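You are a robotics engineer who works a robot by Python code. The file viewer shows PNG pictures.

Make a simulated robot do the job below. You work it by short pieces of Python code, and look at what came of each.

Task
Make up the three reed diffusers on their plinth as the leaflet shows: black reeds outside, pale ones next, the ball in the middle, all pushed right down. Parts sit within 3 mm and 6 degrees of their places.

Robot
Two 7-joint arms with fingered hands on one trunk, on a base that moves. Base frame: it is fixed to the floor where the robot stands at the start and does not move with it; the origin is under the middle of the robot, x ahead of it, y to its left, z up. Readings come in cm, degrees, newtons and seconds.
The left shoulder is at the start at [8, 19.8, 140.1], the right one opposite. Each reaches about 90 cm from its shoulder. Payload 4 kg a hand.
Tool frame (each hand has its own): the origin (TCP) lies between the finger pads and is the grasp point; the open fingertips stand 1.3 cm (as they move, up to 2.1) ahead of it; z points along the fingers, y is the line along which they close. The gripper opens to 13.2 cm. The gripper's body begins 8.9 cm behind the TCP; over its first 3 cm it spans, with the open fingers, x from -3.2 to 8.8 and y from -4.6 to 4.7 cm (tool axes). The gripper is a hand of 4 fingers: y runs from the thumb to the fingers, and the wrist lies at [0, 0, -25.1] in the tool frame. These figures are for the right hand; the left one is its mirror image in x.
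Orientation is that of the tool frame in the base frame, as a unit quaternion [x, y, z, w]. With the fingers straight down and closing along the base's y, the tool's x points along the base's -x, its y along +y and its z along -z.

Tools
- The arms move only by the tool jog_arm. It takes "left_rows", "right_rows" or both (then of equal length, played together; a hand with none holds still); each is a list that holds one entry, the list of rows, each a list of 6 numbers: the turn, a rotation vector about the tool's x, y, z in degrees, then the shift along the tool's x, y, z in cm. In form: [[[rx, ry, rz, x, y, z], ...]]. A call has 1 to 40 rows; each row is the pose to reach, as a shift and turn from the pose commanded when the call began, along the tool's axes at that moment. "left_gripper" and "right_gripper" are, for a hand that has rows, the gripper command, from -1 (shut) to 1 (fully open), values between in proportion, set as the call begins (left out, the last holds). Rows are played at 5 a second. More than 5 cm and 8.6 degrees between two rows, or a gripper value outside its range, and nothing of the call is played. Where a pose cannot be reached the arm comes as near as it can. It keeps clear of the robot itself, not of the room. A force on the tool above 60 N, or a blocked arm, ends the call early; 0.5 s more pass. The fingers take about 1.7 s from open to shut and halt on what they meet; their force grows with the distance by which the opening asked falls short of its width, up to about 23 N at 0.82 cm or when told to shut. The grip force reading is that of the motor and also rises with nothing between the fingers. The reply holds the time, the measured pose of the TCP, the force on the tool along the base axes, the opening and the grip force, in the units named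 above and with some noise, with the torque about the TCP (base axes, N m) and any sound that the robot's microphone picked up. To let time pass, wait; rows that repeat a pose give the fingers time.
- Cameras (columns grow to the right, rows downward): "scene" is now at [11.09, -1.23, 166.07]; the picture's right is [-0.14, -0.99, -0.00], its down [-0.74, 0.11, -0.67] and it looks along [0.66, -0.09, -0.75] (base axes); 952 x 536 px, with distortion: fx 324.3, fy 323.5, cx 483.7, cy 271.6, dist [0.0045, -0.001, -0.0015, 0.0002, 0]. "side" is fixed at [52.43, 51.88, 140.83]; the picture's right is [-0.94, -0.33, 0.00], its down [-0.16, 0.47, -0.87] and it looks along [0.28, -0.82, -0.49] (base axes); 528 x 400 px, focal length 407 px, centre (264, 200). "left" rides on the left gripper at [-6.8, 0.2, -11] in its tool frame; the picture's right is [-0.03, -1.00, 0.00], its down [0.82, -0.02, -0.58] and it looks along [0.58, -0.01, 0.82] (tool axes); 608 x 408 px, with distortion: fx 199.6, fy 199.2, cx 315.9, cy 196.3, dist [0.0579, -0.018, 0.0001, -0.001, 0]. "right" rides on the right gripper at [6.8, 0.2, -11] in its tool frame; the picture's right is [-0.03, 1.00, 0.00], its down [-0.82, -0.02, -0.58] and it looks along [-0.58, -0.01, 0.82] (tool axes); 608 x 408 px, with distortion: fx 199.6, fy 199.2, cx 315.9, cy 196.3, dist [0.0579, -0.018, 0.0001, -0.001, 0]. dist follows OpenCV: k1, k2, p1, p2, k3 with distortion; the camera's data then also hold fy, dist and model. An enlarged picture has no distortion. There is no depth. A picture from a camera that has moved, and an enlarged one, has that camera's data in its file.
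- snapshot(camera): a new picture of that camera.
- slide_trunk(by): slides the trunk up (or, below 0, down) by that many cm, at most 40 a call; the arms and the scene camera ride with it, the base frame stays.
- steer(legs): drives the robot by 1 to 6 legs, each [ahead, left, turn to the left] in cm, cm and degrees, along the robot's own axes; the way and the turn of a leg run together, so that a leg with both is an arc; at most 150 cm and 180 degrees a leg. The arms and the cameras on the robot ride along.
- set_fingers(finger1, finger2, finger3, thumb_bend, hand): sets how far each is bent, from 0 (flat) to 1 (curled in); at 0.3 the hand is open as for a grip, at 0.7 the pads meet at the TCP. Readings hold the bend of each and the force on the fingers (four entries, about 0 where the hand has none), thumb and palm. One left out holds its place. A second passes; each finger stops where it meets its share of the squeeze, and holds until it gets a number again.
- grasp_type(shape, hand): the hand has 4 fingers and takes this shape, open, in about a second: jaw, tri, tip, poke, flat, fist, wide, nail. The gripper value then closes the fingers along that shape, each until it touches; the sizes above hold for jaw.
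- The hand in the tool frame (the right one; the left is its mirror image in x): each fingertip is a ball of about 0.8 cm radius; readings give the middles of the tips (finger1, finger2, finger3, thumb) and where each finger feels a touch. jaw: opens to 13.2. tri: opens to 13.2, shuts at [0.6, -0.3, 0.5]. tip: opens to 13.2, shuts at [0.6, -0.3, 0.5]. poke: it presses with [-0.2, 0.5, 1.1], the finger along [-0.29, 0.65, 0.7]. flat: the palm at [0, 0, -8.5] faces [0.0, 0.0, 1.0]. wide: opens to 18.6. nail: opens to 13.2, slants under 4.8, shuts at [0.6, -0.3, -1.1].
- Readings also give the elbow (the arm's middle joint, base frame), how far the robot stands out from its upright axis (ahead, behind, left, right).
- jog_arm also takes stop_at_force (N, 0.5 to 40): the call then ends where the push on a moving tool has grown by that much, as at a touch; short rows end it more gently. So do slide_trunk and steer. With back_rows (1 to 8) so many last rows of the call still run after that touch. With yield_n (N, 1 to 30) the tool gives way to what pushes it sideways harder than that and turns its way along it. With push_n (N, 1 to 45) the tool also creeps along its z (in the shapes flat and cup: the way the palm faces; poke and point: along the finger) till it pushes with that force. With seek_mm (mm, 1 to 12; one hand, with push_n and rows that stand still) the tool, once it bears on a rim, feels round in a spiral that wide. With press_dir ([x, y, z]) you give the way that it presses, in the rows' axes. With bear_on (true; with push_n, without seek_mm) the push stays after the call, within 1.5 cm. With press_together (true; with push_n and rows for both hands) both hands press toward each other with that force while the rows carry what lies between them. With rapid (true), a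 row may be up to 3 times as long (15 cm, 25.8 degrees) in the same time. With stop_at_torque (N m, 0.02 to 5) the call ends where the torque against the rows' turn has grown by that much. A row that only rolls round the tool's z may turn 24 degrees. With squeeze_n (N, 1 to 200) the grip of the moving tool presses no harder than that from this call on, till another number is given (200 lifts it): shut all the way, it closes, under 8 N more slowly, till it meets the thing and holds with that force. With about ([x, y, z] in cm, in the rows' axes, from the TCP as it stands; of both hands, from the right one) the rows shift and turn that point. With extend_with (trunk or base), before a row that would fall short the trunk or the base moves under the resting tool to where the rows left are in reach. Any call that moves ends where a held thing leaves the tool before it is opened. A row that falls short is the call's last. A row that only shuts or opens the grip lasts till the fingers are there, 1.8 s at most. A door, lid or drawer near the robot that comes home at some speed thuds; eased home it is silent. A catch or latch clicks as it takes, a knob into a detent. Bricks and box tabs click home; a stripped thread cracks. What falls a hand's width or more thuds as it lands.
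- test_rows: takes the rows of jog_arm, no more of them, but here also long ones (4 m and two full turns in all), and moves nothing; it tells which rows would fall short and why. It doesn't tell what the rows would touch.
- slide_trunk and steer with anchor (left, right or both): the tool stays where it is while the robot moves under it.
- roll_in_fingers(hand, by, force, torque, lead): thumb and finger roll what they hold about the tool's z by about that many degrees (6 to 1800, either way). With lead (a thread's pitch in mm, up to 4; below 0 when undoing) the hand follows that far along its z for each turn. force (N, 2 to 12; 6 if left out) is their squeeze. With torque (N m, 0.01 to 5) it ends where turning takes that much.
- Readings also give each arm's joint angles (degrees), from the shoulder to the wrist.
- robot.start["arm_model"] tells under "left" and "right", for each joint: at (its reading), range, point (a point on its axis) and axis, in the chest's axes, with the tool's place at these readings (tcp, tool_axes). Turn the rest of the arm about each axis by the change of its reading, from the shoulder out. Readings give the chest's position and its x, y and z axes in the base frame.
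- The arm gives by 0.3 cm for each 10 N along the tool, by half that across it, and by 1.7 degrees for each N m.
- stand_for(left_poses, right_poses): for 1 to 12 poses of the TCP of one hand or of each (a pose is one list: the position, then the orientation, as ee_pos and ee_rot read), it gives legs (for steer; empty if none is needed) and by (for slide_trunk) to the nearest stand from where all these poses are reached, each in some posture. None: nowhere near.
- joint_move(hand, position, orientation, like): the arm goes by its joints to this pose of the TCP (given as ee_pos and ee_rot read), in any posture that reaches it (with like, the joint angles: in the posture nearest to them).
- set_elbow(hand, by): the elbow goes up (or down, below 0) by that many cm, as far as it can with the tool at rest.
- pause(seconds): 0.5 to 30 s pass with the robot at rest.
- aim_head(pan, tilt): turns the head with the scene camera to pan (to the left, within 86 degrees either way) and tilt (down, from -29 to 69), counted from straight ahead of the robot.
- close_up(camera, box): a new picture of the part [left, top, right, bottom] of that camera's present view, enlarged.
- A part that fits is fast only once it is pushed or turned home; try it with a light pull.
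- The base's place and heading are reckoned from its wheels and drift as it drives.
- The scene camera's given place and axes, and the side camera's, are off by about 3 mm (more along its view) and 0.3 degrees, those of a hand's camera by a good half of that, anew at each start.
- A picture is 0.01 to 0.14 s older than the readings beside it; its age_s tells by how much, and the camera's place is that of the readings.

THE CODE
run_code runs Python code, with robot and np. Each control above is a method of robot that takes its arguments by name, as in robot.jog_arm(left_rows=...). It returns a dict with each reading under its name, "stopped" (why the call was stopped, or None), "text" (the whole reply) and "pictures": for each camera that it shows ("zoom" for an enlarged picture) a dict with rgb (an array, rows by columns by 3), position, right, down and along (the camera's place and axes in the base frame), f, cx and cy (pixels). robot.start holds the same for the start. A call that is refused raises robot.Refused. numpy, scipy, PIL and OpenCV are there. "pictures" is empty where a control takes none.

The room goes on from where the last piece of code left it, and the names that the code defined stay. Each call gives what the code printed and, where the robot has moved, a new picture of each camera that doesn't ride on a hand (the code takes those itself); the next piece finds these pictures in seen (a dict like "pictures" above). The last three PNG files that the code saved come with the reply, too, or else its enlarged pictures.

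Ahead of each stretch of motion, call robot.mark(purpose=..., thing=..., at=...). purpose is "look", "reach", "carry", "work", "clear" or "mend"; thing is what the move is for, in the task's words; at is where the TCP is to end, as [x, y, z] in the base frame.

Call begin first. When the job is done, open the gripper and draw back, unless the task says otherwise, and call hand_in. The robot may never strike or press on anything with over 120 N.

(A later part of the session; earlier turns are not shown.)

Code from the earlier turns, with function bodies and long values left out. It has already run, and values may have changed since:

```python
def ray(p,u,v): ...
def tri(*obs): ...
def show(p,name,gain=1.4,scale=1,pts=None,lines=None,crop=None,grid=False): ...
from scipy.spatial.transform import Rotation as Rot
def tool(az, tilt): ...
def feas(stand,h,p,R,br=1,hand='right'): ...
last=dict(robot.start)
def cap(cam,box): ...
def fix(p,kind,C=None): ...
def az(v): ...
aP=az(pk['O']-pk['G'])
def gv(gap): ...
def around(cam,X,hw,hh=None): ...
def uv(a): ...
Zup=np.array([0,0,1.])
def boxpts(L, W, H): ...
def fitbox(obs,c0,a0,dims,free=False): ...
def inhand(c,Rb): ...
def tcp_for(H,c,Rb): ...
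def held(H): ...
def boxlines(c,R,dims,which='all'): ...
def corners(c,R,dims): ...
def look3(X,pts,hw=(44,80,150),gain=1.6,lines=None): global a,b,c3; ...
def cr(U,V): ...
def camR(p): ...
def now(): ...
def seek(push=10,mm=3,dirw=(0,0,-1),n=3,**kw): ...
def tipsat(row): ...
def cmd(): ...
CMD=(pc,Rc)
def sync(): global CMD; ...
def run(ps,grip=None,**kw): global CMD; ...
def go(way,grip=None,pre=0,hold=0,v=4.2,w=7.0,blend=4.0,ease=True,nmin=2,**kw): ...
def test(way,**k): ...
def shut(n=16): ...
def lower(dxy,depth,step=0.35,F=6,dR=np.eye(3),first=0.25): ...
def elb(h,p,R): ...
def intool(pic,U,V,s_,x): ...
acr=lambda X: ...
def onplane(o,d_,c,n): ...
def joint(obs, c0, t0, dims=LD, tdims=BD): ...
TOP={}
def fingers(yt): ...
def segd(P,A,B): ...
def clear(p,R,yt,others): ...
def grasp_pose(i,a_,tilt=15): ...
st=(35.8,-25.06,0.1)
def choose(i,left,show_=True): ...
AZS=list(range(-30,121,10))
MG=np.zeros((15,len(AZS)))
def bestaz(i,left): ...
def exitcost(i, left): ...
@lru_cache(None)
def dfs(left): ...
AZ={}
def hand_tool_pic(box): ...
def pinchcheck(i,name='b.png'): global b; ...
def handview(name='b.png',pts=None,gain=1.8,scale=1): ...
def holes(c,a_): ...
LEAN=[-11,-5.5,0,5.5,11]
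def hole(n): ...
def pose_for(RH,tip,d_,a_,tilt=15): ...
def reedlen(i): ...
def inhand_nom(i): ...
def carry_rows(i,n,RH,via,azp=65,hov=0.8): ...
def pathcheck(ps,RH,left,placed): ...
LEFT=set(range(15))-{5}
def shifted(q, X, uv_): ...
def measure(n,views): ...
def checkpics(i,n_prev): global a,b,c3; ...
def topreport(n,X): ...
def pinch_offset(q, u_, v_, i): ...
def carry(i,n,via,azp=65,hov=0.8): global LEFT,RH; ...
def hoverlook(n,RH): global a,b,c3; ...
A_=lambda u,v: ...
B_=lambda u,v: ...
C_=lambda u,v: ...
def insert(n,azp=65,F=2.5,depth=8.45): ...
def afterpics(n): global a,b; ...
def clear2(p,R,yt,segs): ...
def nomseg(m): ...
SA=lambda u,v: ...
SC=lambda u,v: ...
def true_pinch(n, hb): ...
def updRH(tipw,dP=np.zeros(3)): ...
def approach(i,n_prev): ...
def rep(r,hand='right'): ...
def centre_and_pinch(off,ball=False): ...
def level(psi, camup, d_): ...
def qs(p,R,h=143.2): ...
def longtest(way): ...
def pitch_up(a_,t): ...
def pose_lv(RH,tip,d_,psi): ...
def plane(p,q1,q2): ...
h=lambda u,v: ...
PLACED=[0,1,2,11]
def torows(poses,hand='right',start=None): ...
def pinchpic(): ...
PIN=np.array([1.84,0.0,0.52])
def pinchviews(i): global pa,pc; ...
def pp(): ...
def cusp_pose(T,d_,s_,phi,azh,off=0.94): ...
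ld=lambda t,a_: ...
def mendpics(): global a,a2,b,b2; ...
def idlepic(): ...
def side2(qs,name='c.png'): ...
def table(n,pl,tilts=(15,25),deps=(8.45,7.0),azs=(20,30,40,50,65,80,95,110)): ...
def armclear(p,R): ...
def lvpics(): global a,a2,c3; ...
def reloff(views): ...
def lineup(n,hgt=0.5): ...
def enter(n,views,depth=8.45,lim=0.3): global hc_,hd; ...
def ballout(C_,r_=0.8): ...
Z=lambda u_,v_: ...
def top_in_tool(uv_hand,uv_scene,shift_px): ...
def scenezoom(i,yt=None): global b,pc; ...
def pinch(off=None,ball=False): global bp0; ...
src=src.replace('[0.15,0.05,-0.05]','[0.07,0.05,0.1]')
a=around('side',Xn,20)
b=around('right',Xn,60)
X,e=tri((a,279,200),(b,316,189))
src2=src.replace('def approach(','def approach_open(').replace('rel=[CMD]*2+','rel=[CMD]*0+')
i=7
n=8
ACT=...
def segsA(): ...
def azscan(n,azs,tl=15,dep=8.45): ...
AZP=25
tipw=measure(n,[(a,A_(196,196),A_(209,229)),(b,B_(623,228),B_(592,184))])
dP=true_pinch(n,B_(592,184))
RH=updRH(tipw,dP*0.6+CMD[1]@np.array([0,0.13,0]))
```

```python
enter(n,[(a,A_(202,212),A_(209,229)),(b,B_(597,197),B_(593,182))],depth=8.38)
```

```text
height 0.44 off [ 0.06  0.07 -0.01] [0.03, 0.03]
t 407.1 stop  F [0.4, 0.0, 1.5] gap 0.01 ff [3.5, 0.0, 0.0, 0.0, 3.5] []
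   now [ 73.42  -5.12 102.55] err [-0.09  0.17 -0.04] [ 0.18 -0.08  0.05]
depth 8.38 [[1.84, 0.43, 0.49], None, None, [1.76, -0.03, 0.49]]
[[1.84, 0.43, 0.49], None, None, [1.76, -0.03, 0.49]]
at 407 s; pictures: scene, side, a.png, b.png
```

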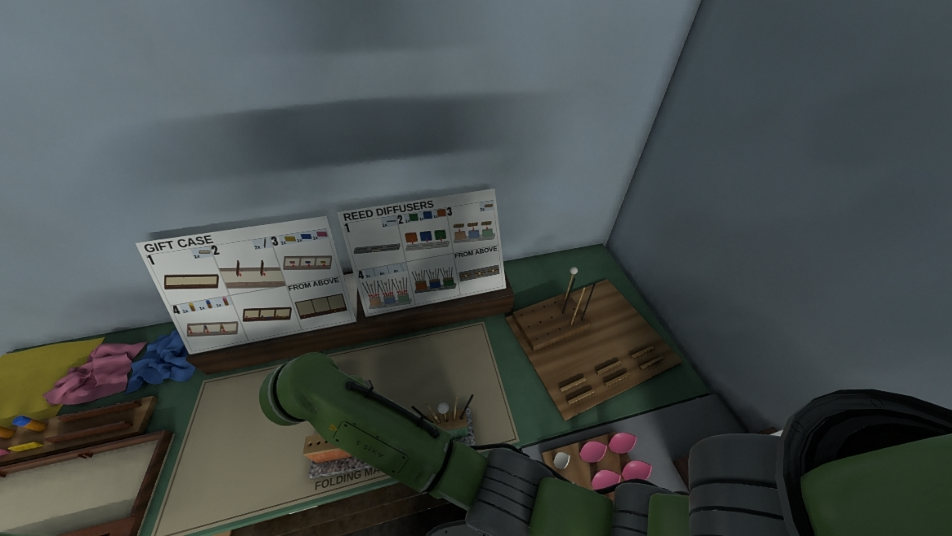

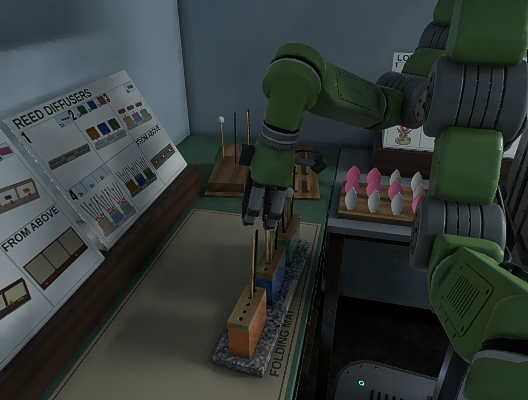

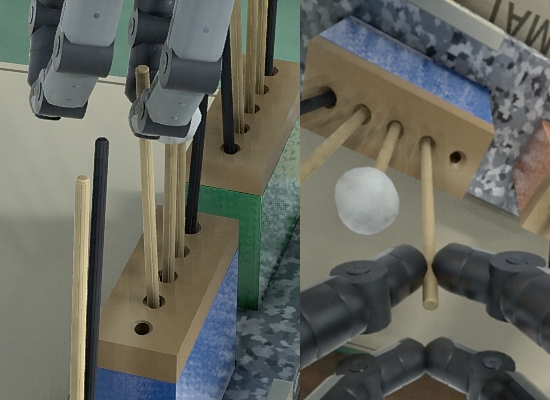

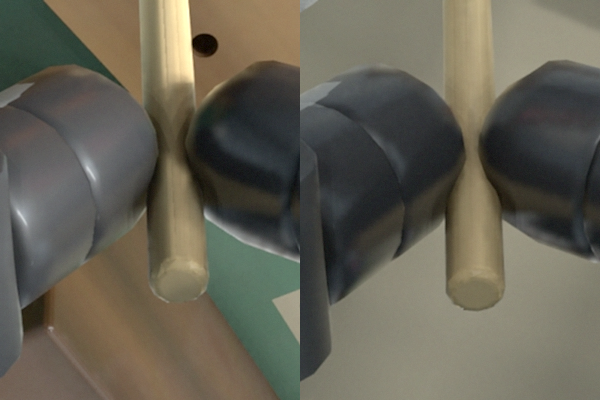

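```python
PLACED.append(8)
azscan(9,(75,80,85,90,95,100,105),15);azscan(9,(75,80,85,90,95,100,105),25);azscan(9,(75,80,85,90,95,100,105),32)
hc_,hd=hole(9)
for tl in (15,25,32):
    ut=tool(0,tl).T@Zup;RHn=(PIN-ut*18.5,ut)
    print(tl,[armclear(*pose_for(RHn,hc_+hd*s_,hd,92,tl))[:2] for s_ in (1,-8.4)],[(a_,round(float(clear(*grasp_pose(8,a_,tl)[:2],1.8,LEFT-{8})),1),round(feas(st,143.2,*grasp_pose(8,a_,tl)[:2])[0])) for a_ in (50,60,70,80,90)])
```

```text
{75: [-0.27, -0.24], 80: [-0.18, -0.03], 85: [-0.08, 0.25], 90: [0.05, 0.56], 95: [0.24, 0.85], 100: [0.02, 0.51], 105: [-0.13, 0.19]}
{75: [0.01, -0.1], 80: [0.04, 0.1], 85: [0.07, 0.36], 90: [0.19, 0.65], 95: [0.36, 0.93], 100: [0.16, 0.62], 105: [0.02, 0.31]}
{75: [0.25, 0.1], 80: [0.24, 0.29], 85: [0.27, 0.53], 90: [0.38, 0.8], 95: [0.43, 0.94], 100: [0.35, 0.76], 105: [0.22, 0.47]}
15 [(25, np.float64(17.1)), (30, np.float64(8.0))] [(50, 2.2, 14), (60, 1.7, 14), (70, 1.1, 15), (80, 0.5, 16), (90, -0.1, 17)]
25 [(26, np.float64(17.3)), (27, np.float64(8.4))] [(50, 2.0, 1), (60, 1.4, 2), (70, 0.8, 3), (80, 0.2, 5), (90, -0.4, 6)]
32 [(23, np.float64(17.2)), (18, np.float64(8.8))] [(50, 1.8, -7), (60, 1.2, -7), (70, 0.6, -5), (80, -0.0, -3), (90, -0.6, -4)]
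at 407 s; pictures: none, as the robot has not moved
```

```python
src=src.replace("gv(3.8 if wasball else 2.0)","gv(3.8 if wasball else RELGAP)").replace("2.7 if wasball or i in BALL else 1.8,oth","2.7 if wasball else RELGAP/2+0.9,oth");exec(src);RELGAP=1.5
i=8;n=9;AZ[8]=62
approach(i,8)
checkpics(i,8);scenezoom(i)
```

```text
rows 22 clear 1.5 0.7 every row is in reach
t 408.5 stop  F [0.8, -0.3, 0.3] gap 1.39 ff [0.0, 0.0, 0.0, 0.0, 0.1] []
   now [ 73.47  -5.23 102.59] err [-0.04  0.06 -0.01] [ 0.22  0.03 -0.  ]
t 413.2 stop  F [0.2, -0.5, -0.3] gap 1.93 ff [0.0, 0.0, 0.0, 0.0, 0.1] []
   now [101.18 -57.73 102.19] err [ 0.09 -0.15 -0.02] [-0.04  0.05  0.  ]
at 413 s; pictures: scene, side, a.png, c.png
```

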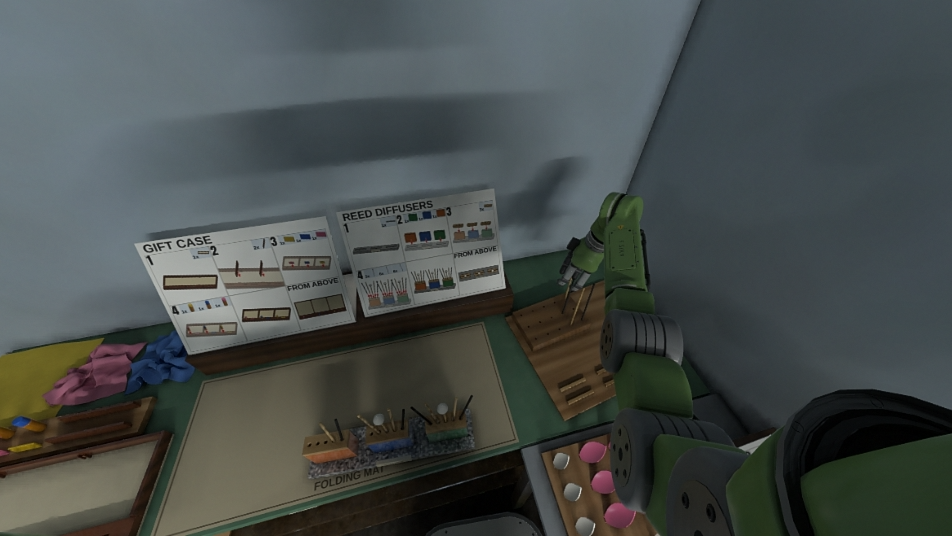

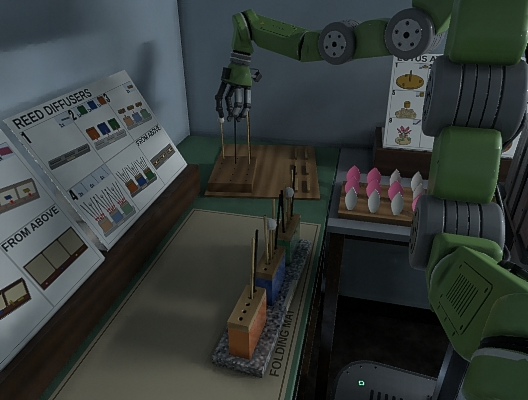

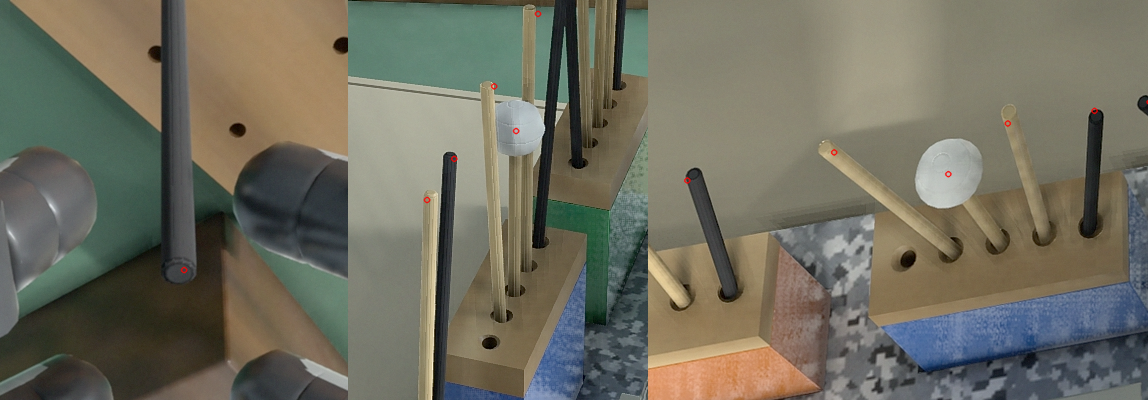

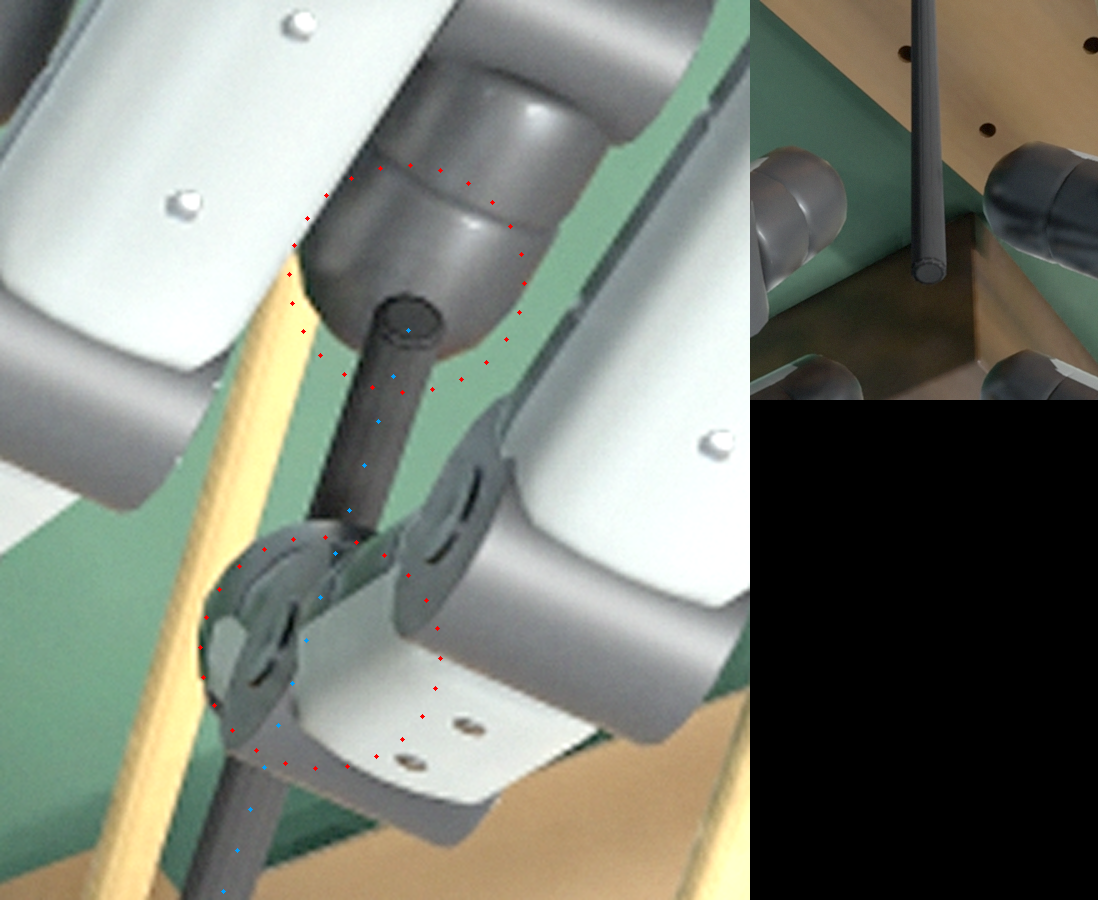

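```python
X,e=tri(SA(487,85),SC(826,148));topreport(8,X);ACT[8]=X
X,e=tri(SA(450,156),SC(694,175));topreport(10,X);ACT[10]=X
off,d=top_in_tool((179+130,270),(410,320),(3,-20))
assert abs(off[0])<0.1
pinch();AZP=95
LEAN0=list(LEAN);LEAN=list(LEAN);LEAN[4]=10.0
carry(i,n,[(97.5,-53,64),(85,-22,82)],azp=AZP,hov=1.1);pp()
```

```text
8 top [ 72.19  -5.38 103.17] out 11.65 lean fan 6.6 (nom 5.5 ) lean out 0.8 dev 1.3
10 top [ 72.07  -1.07 102.82] out 11.47 lean fan -11.9 (nom -11 ) lean out 0.9 dev 1.3
dep 1.48 off [ 0.01  0.07 -0.  ] [0.0, 0.0]
t 414.5 stop  F [0.1, 0.0, 0.3] gap 0.0 ff [4.9, 0.0, 0.1, 0.0, 4.9] []
   now [101.07 -57.65 102.24] err [-0.03 -0.07  0.04] [-0.06  0.1  -0.08]
[[1.74, 0.42, 0.63], None, None, [1.78, -0.12, 0.63]] [[1.84, 1.07, 0.6], [-1.81, 0.61, 0.56], [-1.79, -0.61, 0.51], [1.88, -0.76, 0.64]]
rows 23 rack 3.2 placed 1.2 hand 2.6 every row is in reach
t 419.6 stop  F [0.0, -0.2, 0.0] gap 0.0 ff [4.8, 0.0, 0.0, 0.1, 4.9] []
   now [ 71.9    0.37 111.65] err [0.09 0.17 0.07] [0.28 0.02 0.25]
pred hole [[200.0, 228.0], [602.0, 180.0], [997.0, 210.0]]
[[1.76, 0.44, 0.53], None, None, [1.77, -0.1, 0.63]]
at 420 s; pictures: scene, side, a.png, b.png
```

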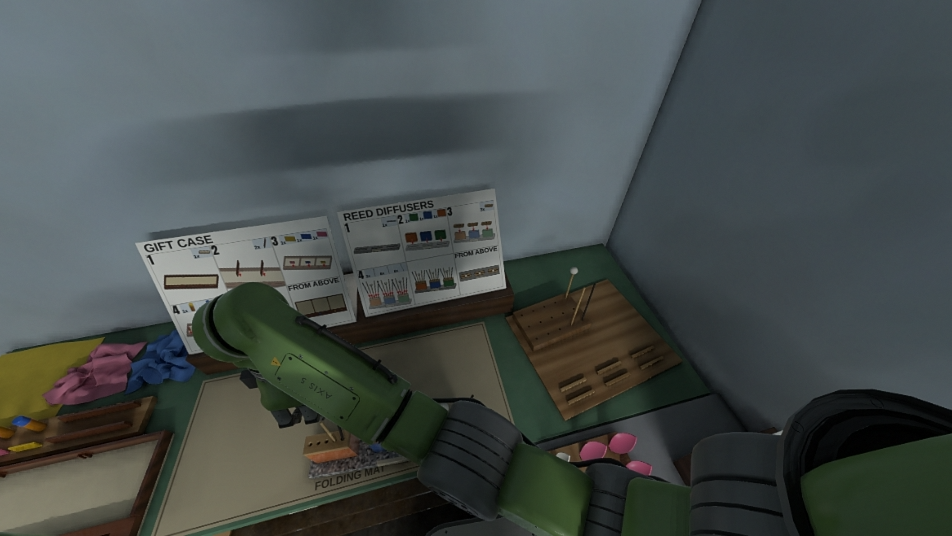

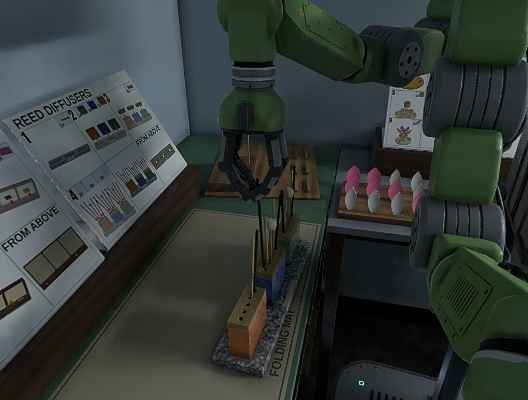

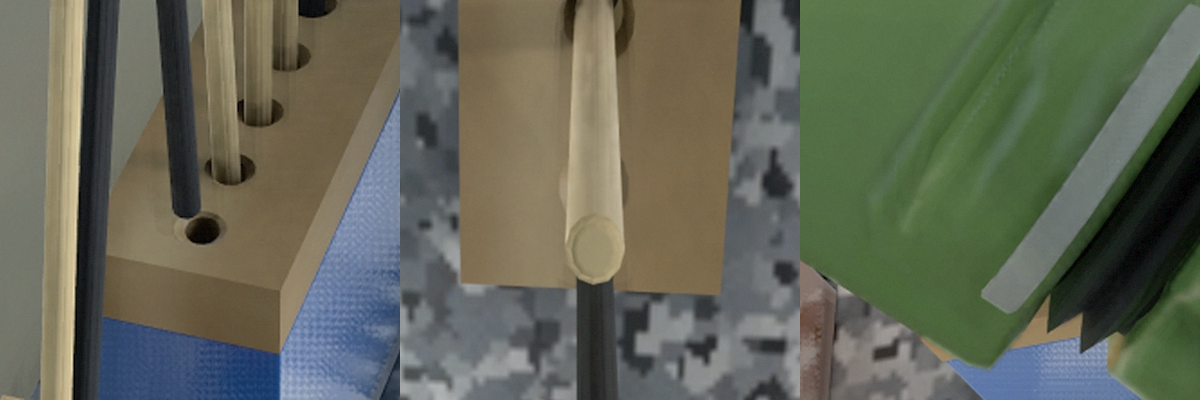

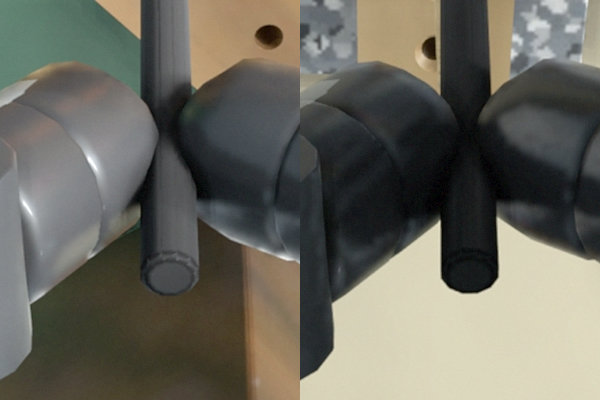

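```python
hc_,hd=hole(n)
az_=around('side',hc_+Zup*0.4,11);show(az_,'a.png',2.0,2,pts=[hc_])
qa=shifted(a,hc_,A_(200,228));qb=shifted(b,hc_,B_(594,190))
o2,n2=plane(qb,B_(595,290),B_(597,398))
o,dd=ray(qa,*A_(186,211));X=onplane(o,dd,o2,n2);print('by plane',X-hc_)
tn=CMD[0]+CMD[1]@RH[0];print('by height',onplane(o,dd,tn+Zup*0.1,Zup)-hc_, tn-hc_)
```

```text
by plane [-0.05  0.89  1.07]
by height [-0.1   1.02  1.18] [-0.    0.19  1.08]
at 420 s; pictures: a.png
```

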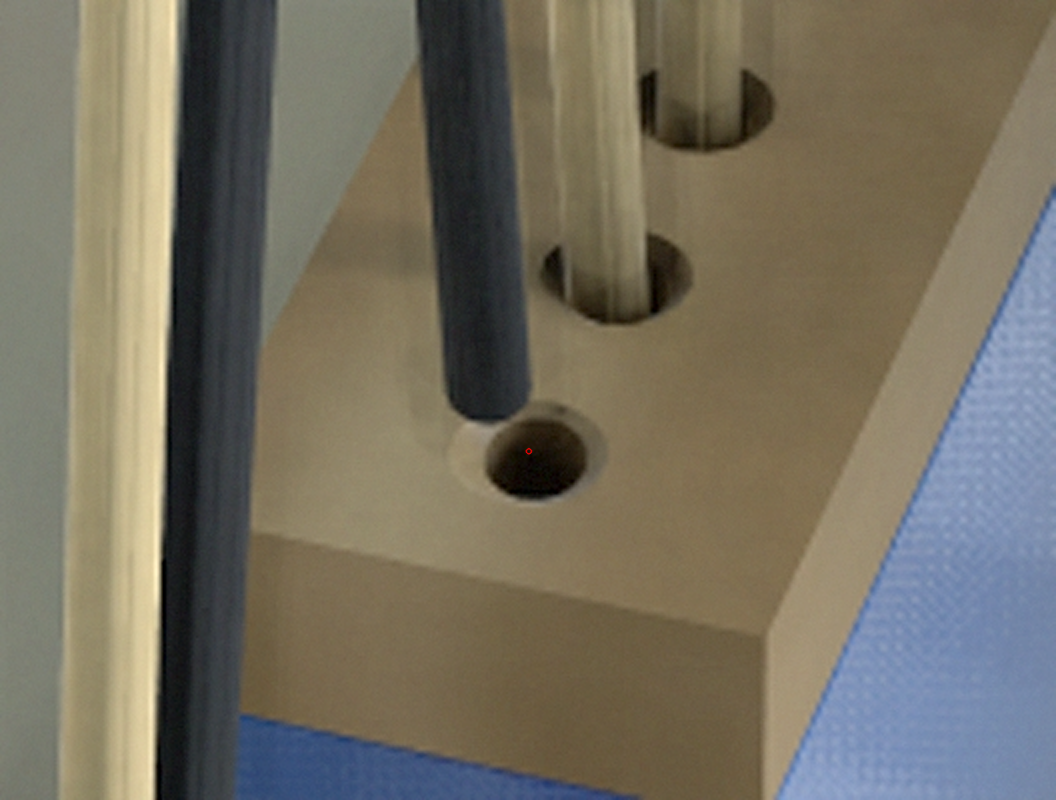

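```python
tipw=hc_+np.array([-0.06,0.92,1.1])
dP=true_pinch(n,B_(594,190))
RH=updRH(tipw,dP*0.6+CMD[1]@np.array([0,0.15,0]))
AZP=84;lineup(n,0.55)
```

```text
pinch off [0.04 0.27 0.  ]
length 18.39 turn 1.8
t 420.7 stop  F [0.6, -0.3, 0.1] gap 0.0 ff [4.9, 0.0, 0.0, 0.0, 4.8] []
   now [ 72.33  -0.14 110.83] err [ 0.1  -0.08 -0.05] [-0.22  0.09  0.18]
pred hole [[200.0, 228.0], [601.0, 181.0], [998.0, 207.0]]
at 421 s; pictures: scene, side, a.png
```

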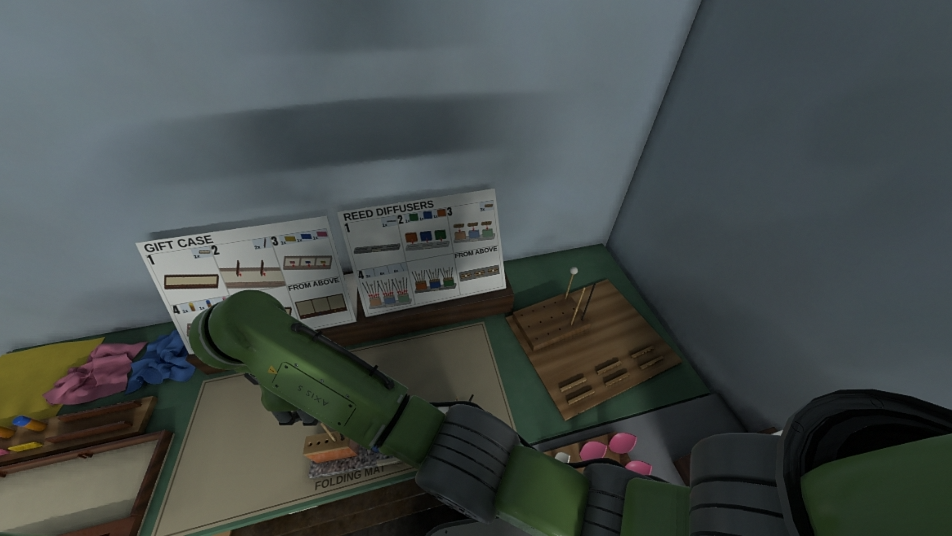

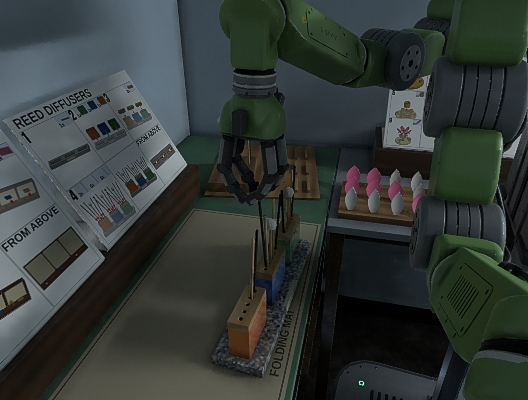

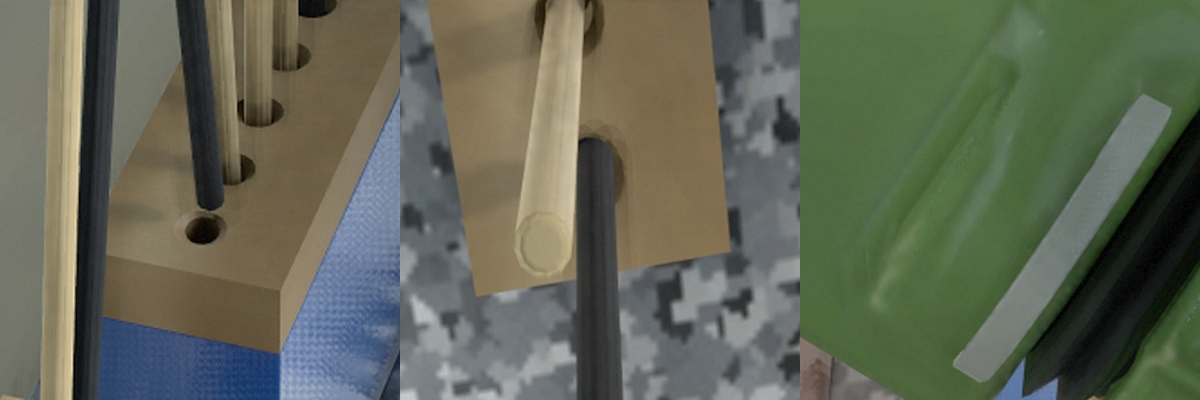

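```python
hh,off=reloff([(a,A_(210,203),A_(200,228)),(b,B_(596,156),B_(590,178))])
p,R=CMD;run([(p-off+hd*max(0,0.35-hh),R)]*2);hoverlook(n,RH)
```

```text
height 0.33 off [-0.11 -0.31  0.06] [0.01, 0.01]
t 421.3 stop  F [-0.2, 0.3, -1.0] gap 0.0 ff [4.9, 0.0, 0.0, 0.0, 4.7] []
   now [ 72.38   0.24 110.71] err [ 0.04 -0.02 -0.14] [-0.26  0.1   0.17]
pred hole [[200.0, 228.0], [601.0, 179.0], [999.0, 207.0]]
at 421 s; pictures: scene, side, a.png
```

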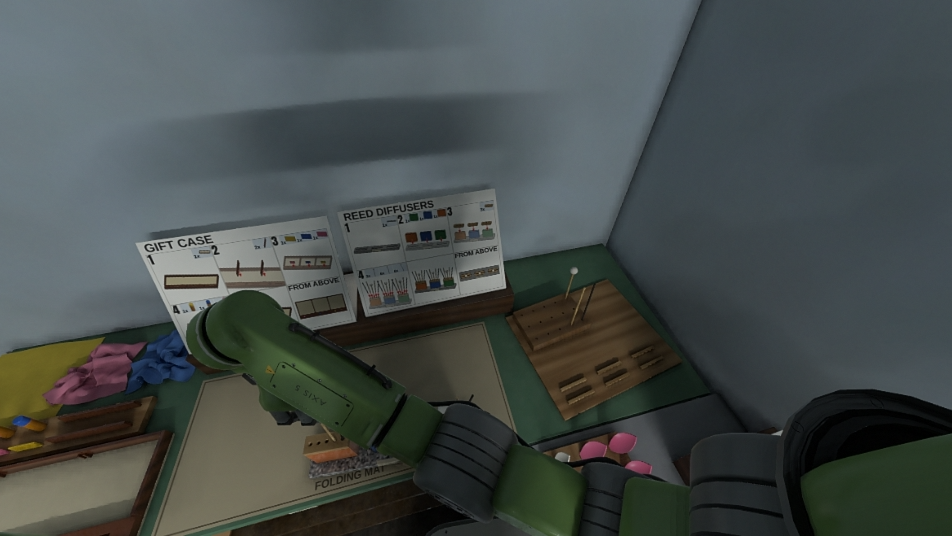

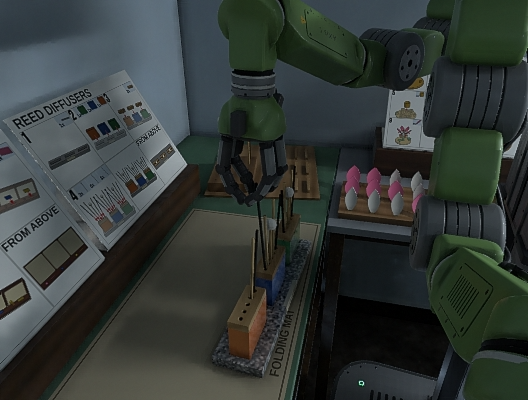

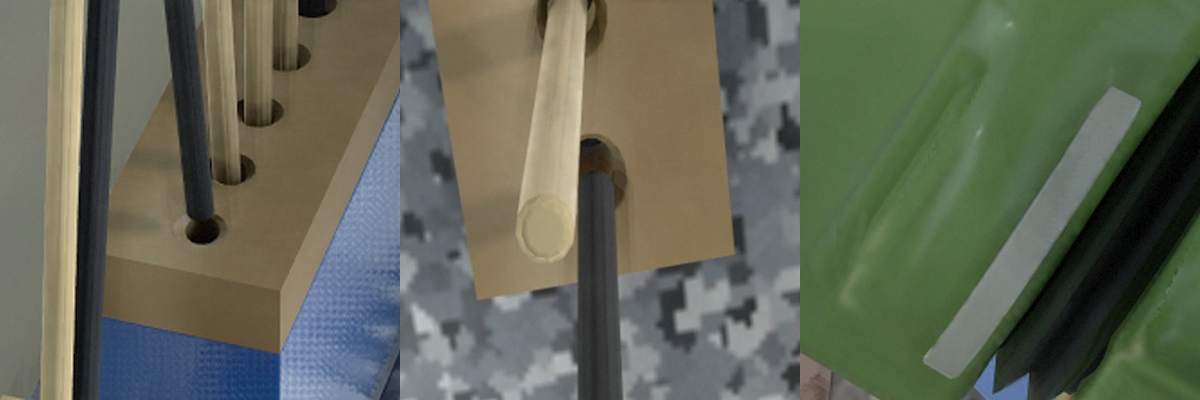

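```python
hh,off=reloff([(a,A_(199,214),A_(200,228)),(b,B_(596,188),B_(592,178))]);assert np.linalg.norm(off)<0.2
dP=true_pinch(n,B_(592,178));S=segsA();p0,R0=CMD
def fin(s,turn,lean):
    Q=Rot.from_rotvec(np.radians(lean)*uv(aP-90)*-1).as_matrix()@Rot.from_rotvec(np.radians(turn)*hd).as_matrix();piv=hc_-dP*0.7
    return piv+Q@(p0-off-hd*s-piv),Q@R0
best=None
for turn in (6,8,10,12,14):
    row=[]
    for lean in (-2,-1.5,-1,-0.5,0):
        c=min(clear2(fin(s,turn,lean)[0]+dP*0.7,fin(s,turn,lean)[1],yt,S) for s in (hh+6.5,hh+7.4,hh+8.4) for yt in (0.7,1.5));row.append(round(float(c),2))
        if best is None or c-0.03*abs(lean)>best[0]: best=(c-0.03*abs(lean),turn,lean)
    print(turn,row)
_,turn,lean=best;pf,Rf=fin(hh+8.4,turn,lean);v=pf+dP*0.7+Rf@(PIN+[0,.15,0])-hc_;print(best,'lean',np.degrees(np.arctan2(v@uv(aP),v[2])),np.degrees(np.arctan2(v@uv(aP-90),v[2])))
```

```text
height 0.4 off [-0.03  0.03 -0.  ] [0.02, 0.02]
pinch off [0.02 0.3  0.  ]
6 [0.16, 0.07, -0.02, -0.11, -0.2]
8 [0.21, 0.12, 0.03, -0.05, -0.14]
10 [0.28, 0.19, 0.1, 0.02, -0.06]
12 [0.36, 0.27, 0.19, 0.11, 0.04]
14 [0.34, 0.26, 0.19, 0.13, 0.07]
(np.float64(0.30062744358040444), 12, -2) lean 10.019088300686745 0.16667916145106051
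at 421 s; pictures: none, as the robot has not moved
```

```python
s_end=hh+8.38
ss=[hh-0.1,hh+0.3,hh+0.7]+list(np.linspace(hh+1.2,s_end-0.3,15))+[s_end]
ps=[]
for s in ss:
    f=float(np.clip((s-hh-0.7)/5,0,1));ps.append(fin(s,12*f,-2.2*f))
r=run(ps,stop_at_force=2.5)
print('depth',round((p0-CMD[0])@hd-hh,2),r.get('right_touch'));afterpics(n);pp()
b=fix(cap('right',[236,100,396,280]),'right');show(b,'c.png',1.8,1.5)
```

```text
t 425.5 stop  F [0.0, -0.4, -0.6] gap 0.0 ff [4.9, 0.1, 0.1, 0.1, 4.9] []
   now [ 71.93  -1.66 102.24] err [-0.06  0.   -0.1 ] [-0.26 -0.14 -0.16]
depth 8.31 [[1.8, 0.43, 0.65], None, None, [1.82, -0.09, 0.54]]
[[1.8, 0.43, 0.65], None, None, [1.82, -0.09, 0.54]]
at 426 s; pictures: scene, side, a.png, b.png, c.png
```

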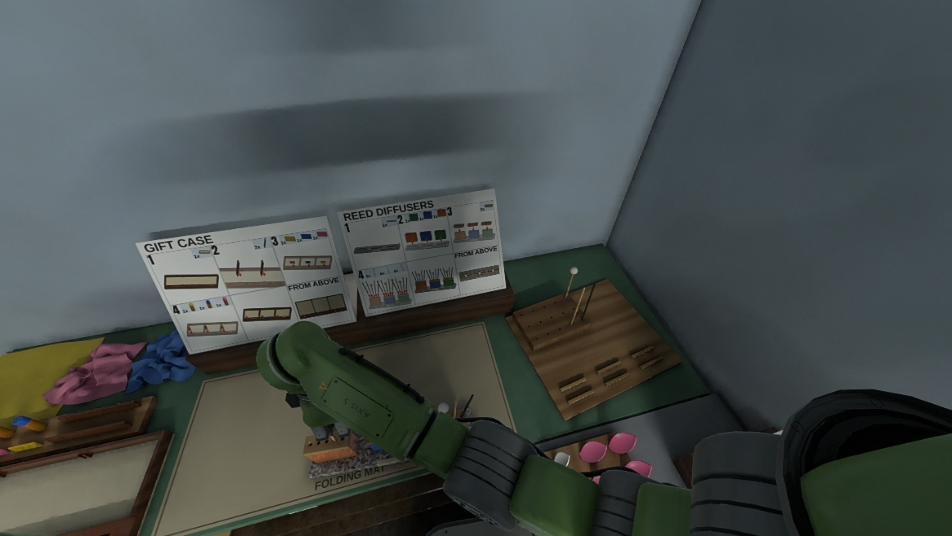

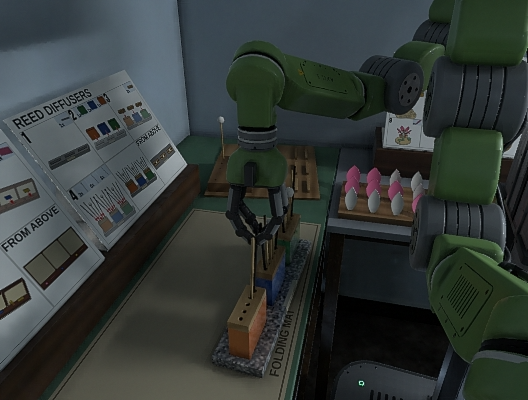

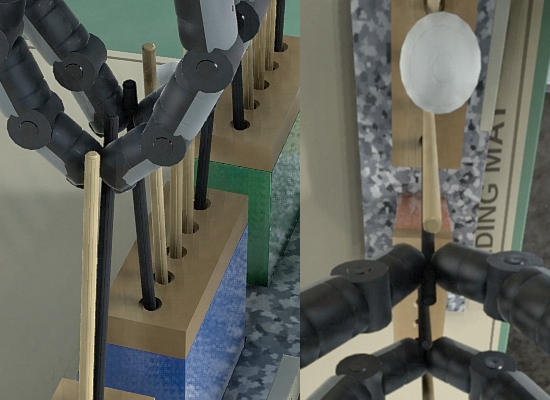

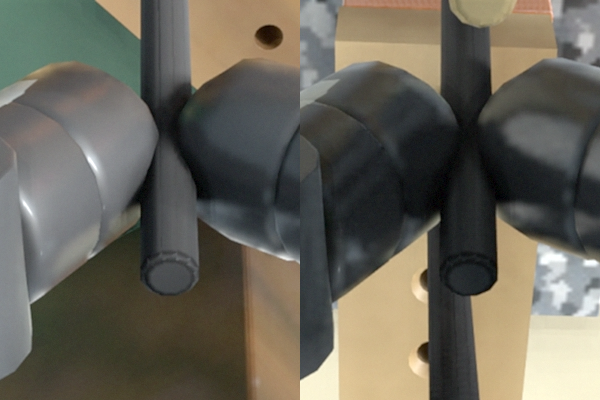

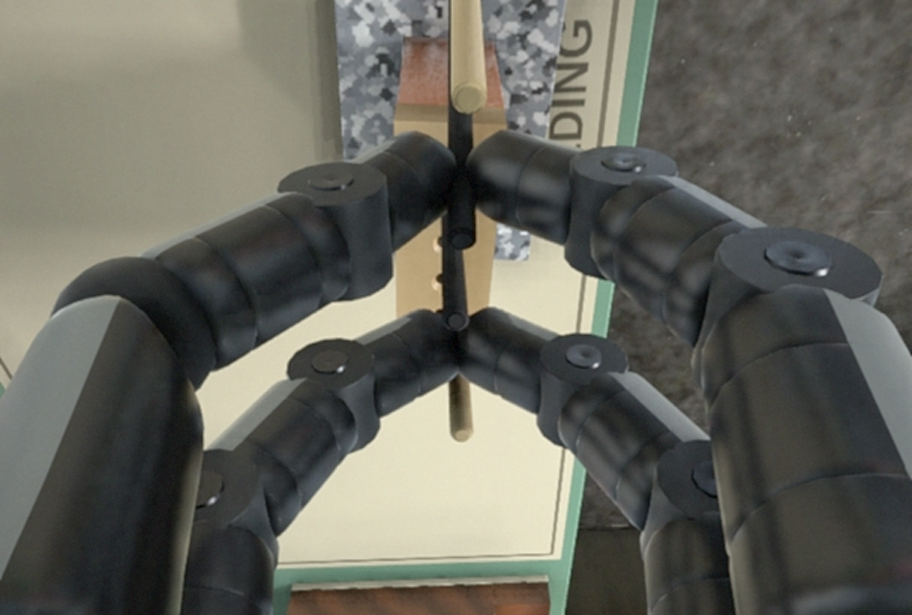

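```python
print([(a_,round(float(m))) for a_,m in zip(AZS,MG[4])])
PLACED.append(9);RELGAP=2.0
i=4;n=12
AZ[4]=max(a_ for a_,m in zip(AZS,MG[4]) if m>=8 and a_<=65);print(AZ[4])
approach(i,9)
LEAN=list(LEAN0)
checkpics(i,9);scenezoom(i)
```

```text
[(-30, 17), (-20, 14), (-10, 12), (0, 9), (10, 6), (20, 3), (30, 0), (40, -99), (50, -99), (60, -99), (70, -99), (80, -99), (90, -99), (100, -99), (110, -99), (120, -99)]
0
rows 26 clear 4.6 1.0 every row is in reach
t 427.1 stop  F [0.7, -0.6, 0.0] gap 2.05 ff [0.0, 0.0, 0.0, 0.1, 0.0] []
   now [ 71.93  -1.65 102.25] err [-0.06  0.01 -0.09] [-0.24 -0.14 -0.14]
t 432.7 stop  F [-0.2, 0.3, -0.2] gap 3.89 ff [0.0, 0.0, 0.0, 0.0, 0.1] []
   now [108.09 -61.55  99.68] err [-0.03  0.1  -0.13] [-0.07 -0.09 -0.09]
at 433 s; pictures: scene, side, a.png, c.png
```

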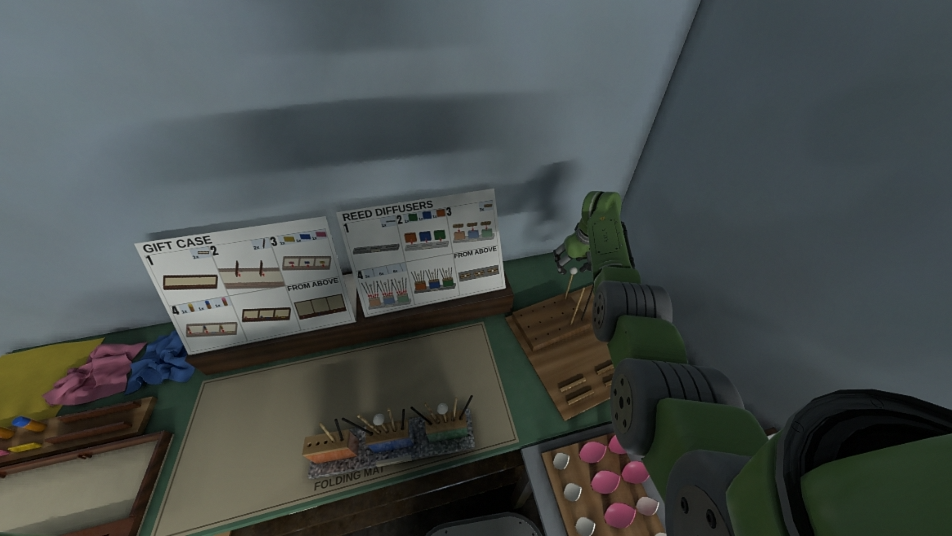

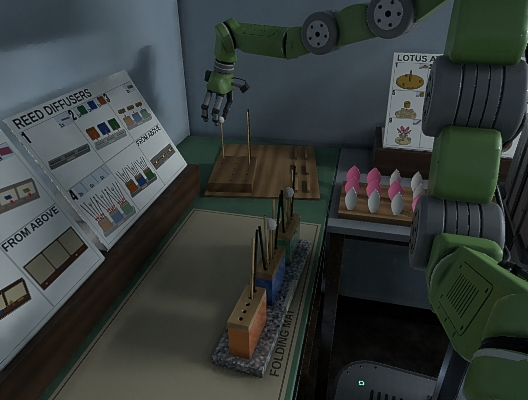

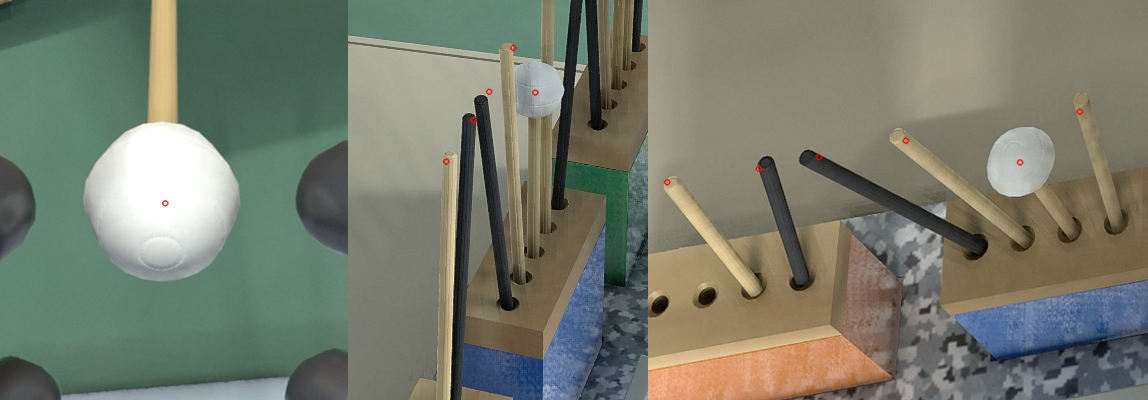

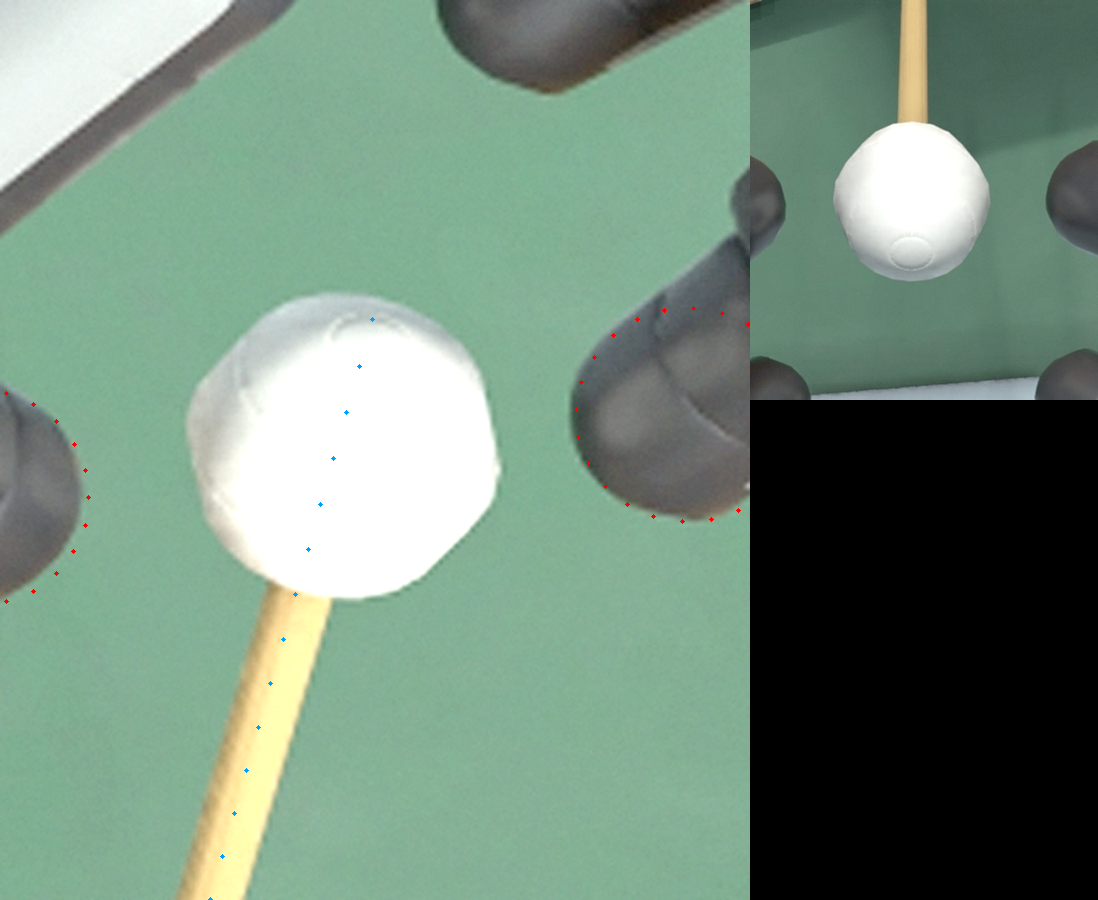

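```python
for m,s1,s2 in ((9,(481,100),(807,157)),(10,(469,118),(767,162)),(11,(451,155),(672,184))):
    X,e=tri(SA(*s1),SC(*s2));topreport(m,X);ACT[m]=X
r=run([CMD]*5,grip=-1,squeeze_n=5);ff=last['right_finger forces']
if min(ff[0],ff[4])<3: r=run([CMD]*2);ff=last['right_finger forces']
print(r.get('right_touch'));bp0=pinchpic();assert min(ff[0],ff[4])>3
AZP=65
carry(i,n,[(103,-54,8),(86,-15,48)],azp=AZP,hov=1.0);pp()
```

```text
9 top [ 72.1   -2.36 102.75] out 11.45 lean fan 13.2 (nom 11 ) lean out 0.6 dev 2.3
10 top [ 72.1   -1.1  102.79] out 11.45 lean fan -12.1 (nom -11 ) lean out 1.0 dev 1.5
11 top [ 71.71   1.7  103.16] out 11.64 lean fan -6.6 (nom -5.5 ) lean out -0.6 dev 1.2
t 434.8 stop  F [0.0, -0.7, 0.4] gap 1.35 ff [0.4, 0.1, 0.0, 0.1, 0.5] []
   now [108.11 -61.56  99.7 ] err [-0.02  0.09 -0.12] [-0.1  -0.12 -0.08]
t 436.5 stop  F [3.1, 0.1, 0.7] gap 0.58 ff [2.4, 0.0, 0.0, 0.0, 2.0] []
   now [108.09 -61.54  99.72] err [-0.04  0.12 -0.1 ] [-0.11 -0.18 -0.07]
[[2.24, 0.87, 0.13], None, None, [2.27, -0.84, 0.31]]
Traceback (most recent call last):
  File "code168", line 6, in <module>
    print(r.get('right_touch'));bp0=pinchpic();assert min(ff[0],ff[4])>3
                                                      ^^^^^^^^^^^^^^^^^^
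AssertionError
at 436 s; pictures: scene, side, 1198_zoom.png
```

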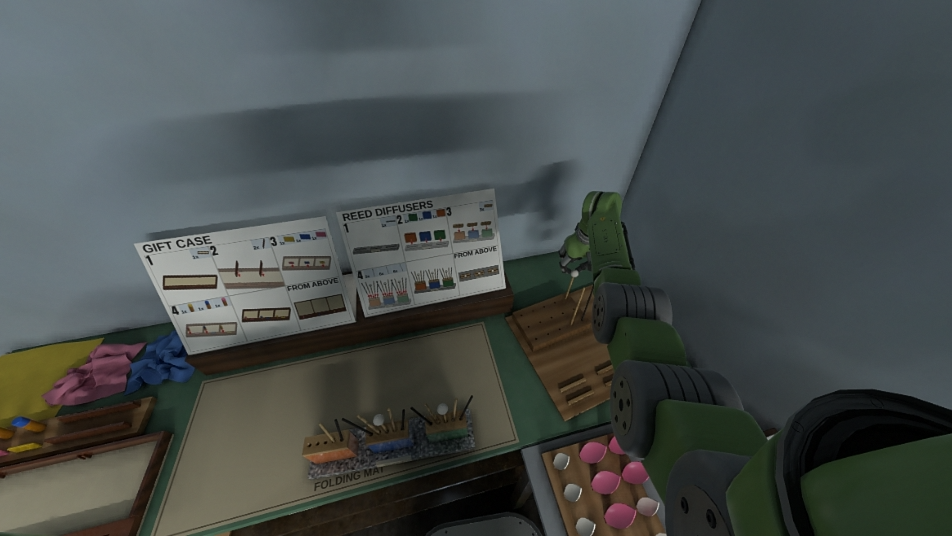

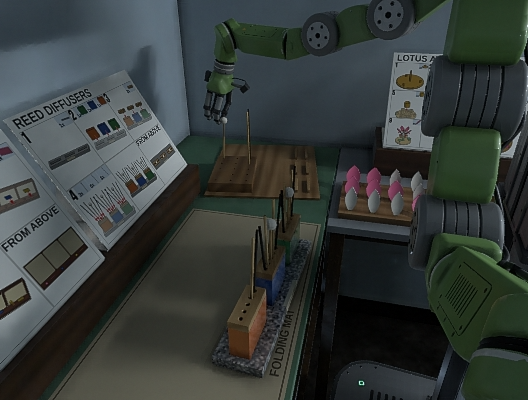

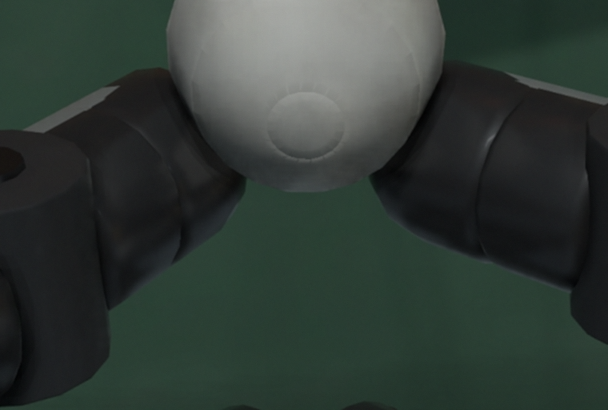

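```python
robot.mark(purpose='mend',thing='ball reed that slipped from the pinch',at=[round(float(x),1) for x in CMD[0]])
run([CMD]*3,grip=gv(3.2))
scenezoom(i)
pa=around('side',CMD[0]+CMD[1]@PIN,16);show(pa,'a.png',2.2,2,pts=[CMD[0]+CMD[1]@np.array([1.83,y,.5]) for y in (2.4,-2.4)]+[TOP[i]])
print(last['right_fingertips'])
```

```text
t 438.2 stop  F [0.5, 0.0, -0.1] gap 3.25 ff [0.1, 0.0, 0.1, 0.1, 0.1] []
   now [108.11 -61.64  99.77] err [-0.01  0.01 -0.05] [-0.21 -0.17 -0.07]
[[1.8, 2.42, 0.5], [-1.82, 2.35, 0.51], [-1.79, -2.39, 0.5], [1.82, -2.43, 0.48]]
at 438 s; pictures: scene, side, c.png, a.png
```

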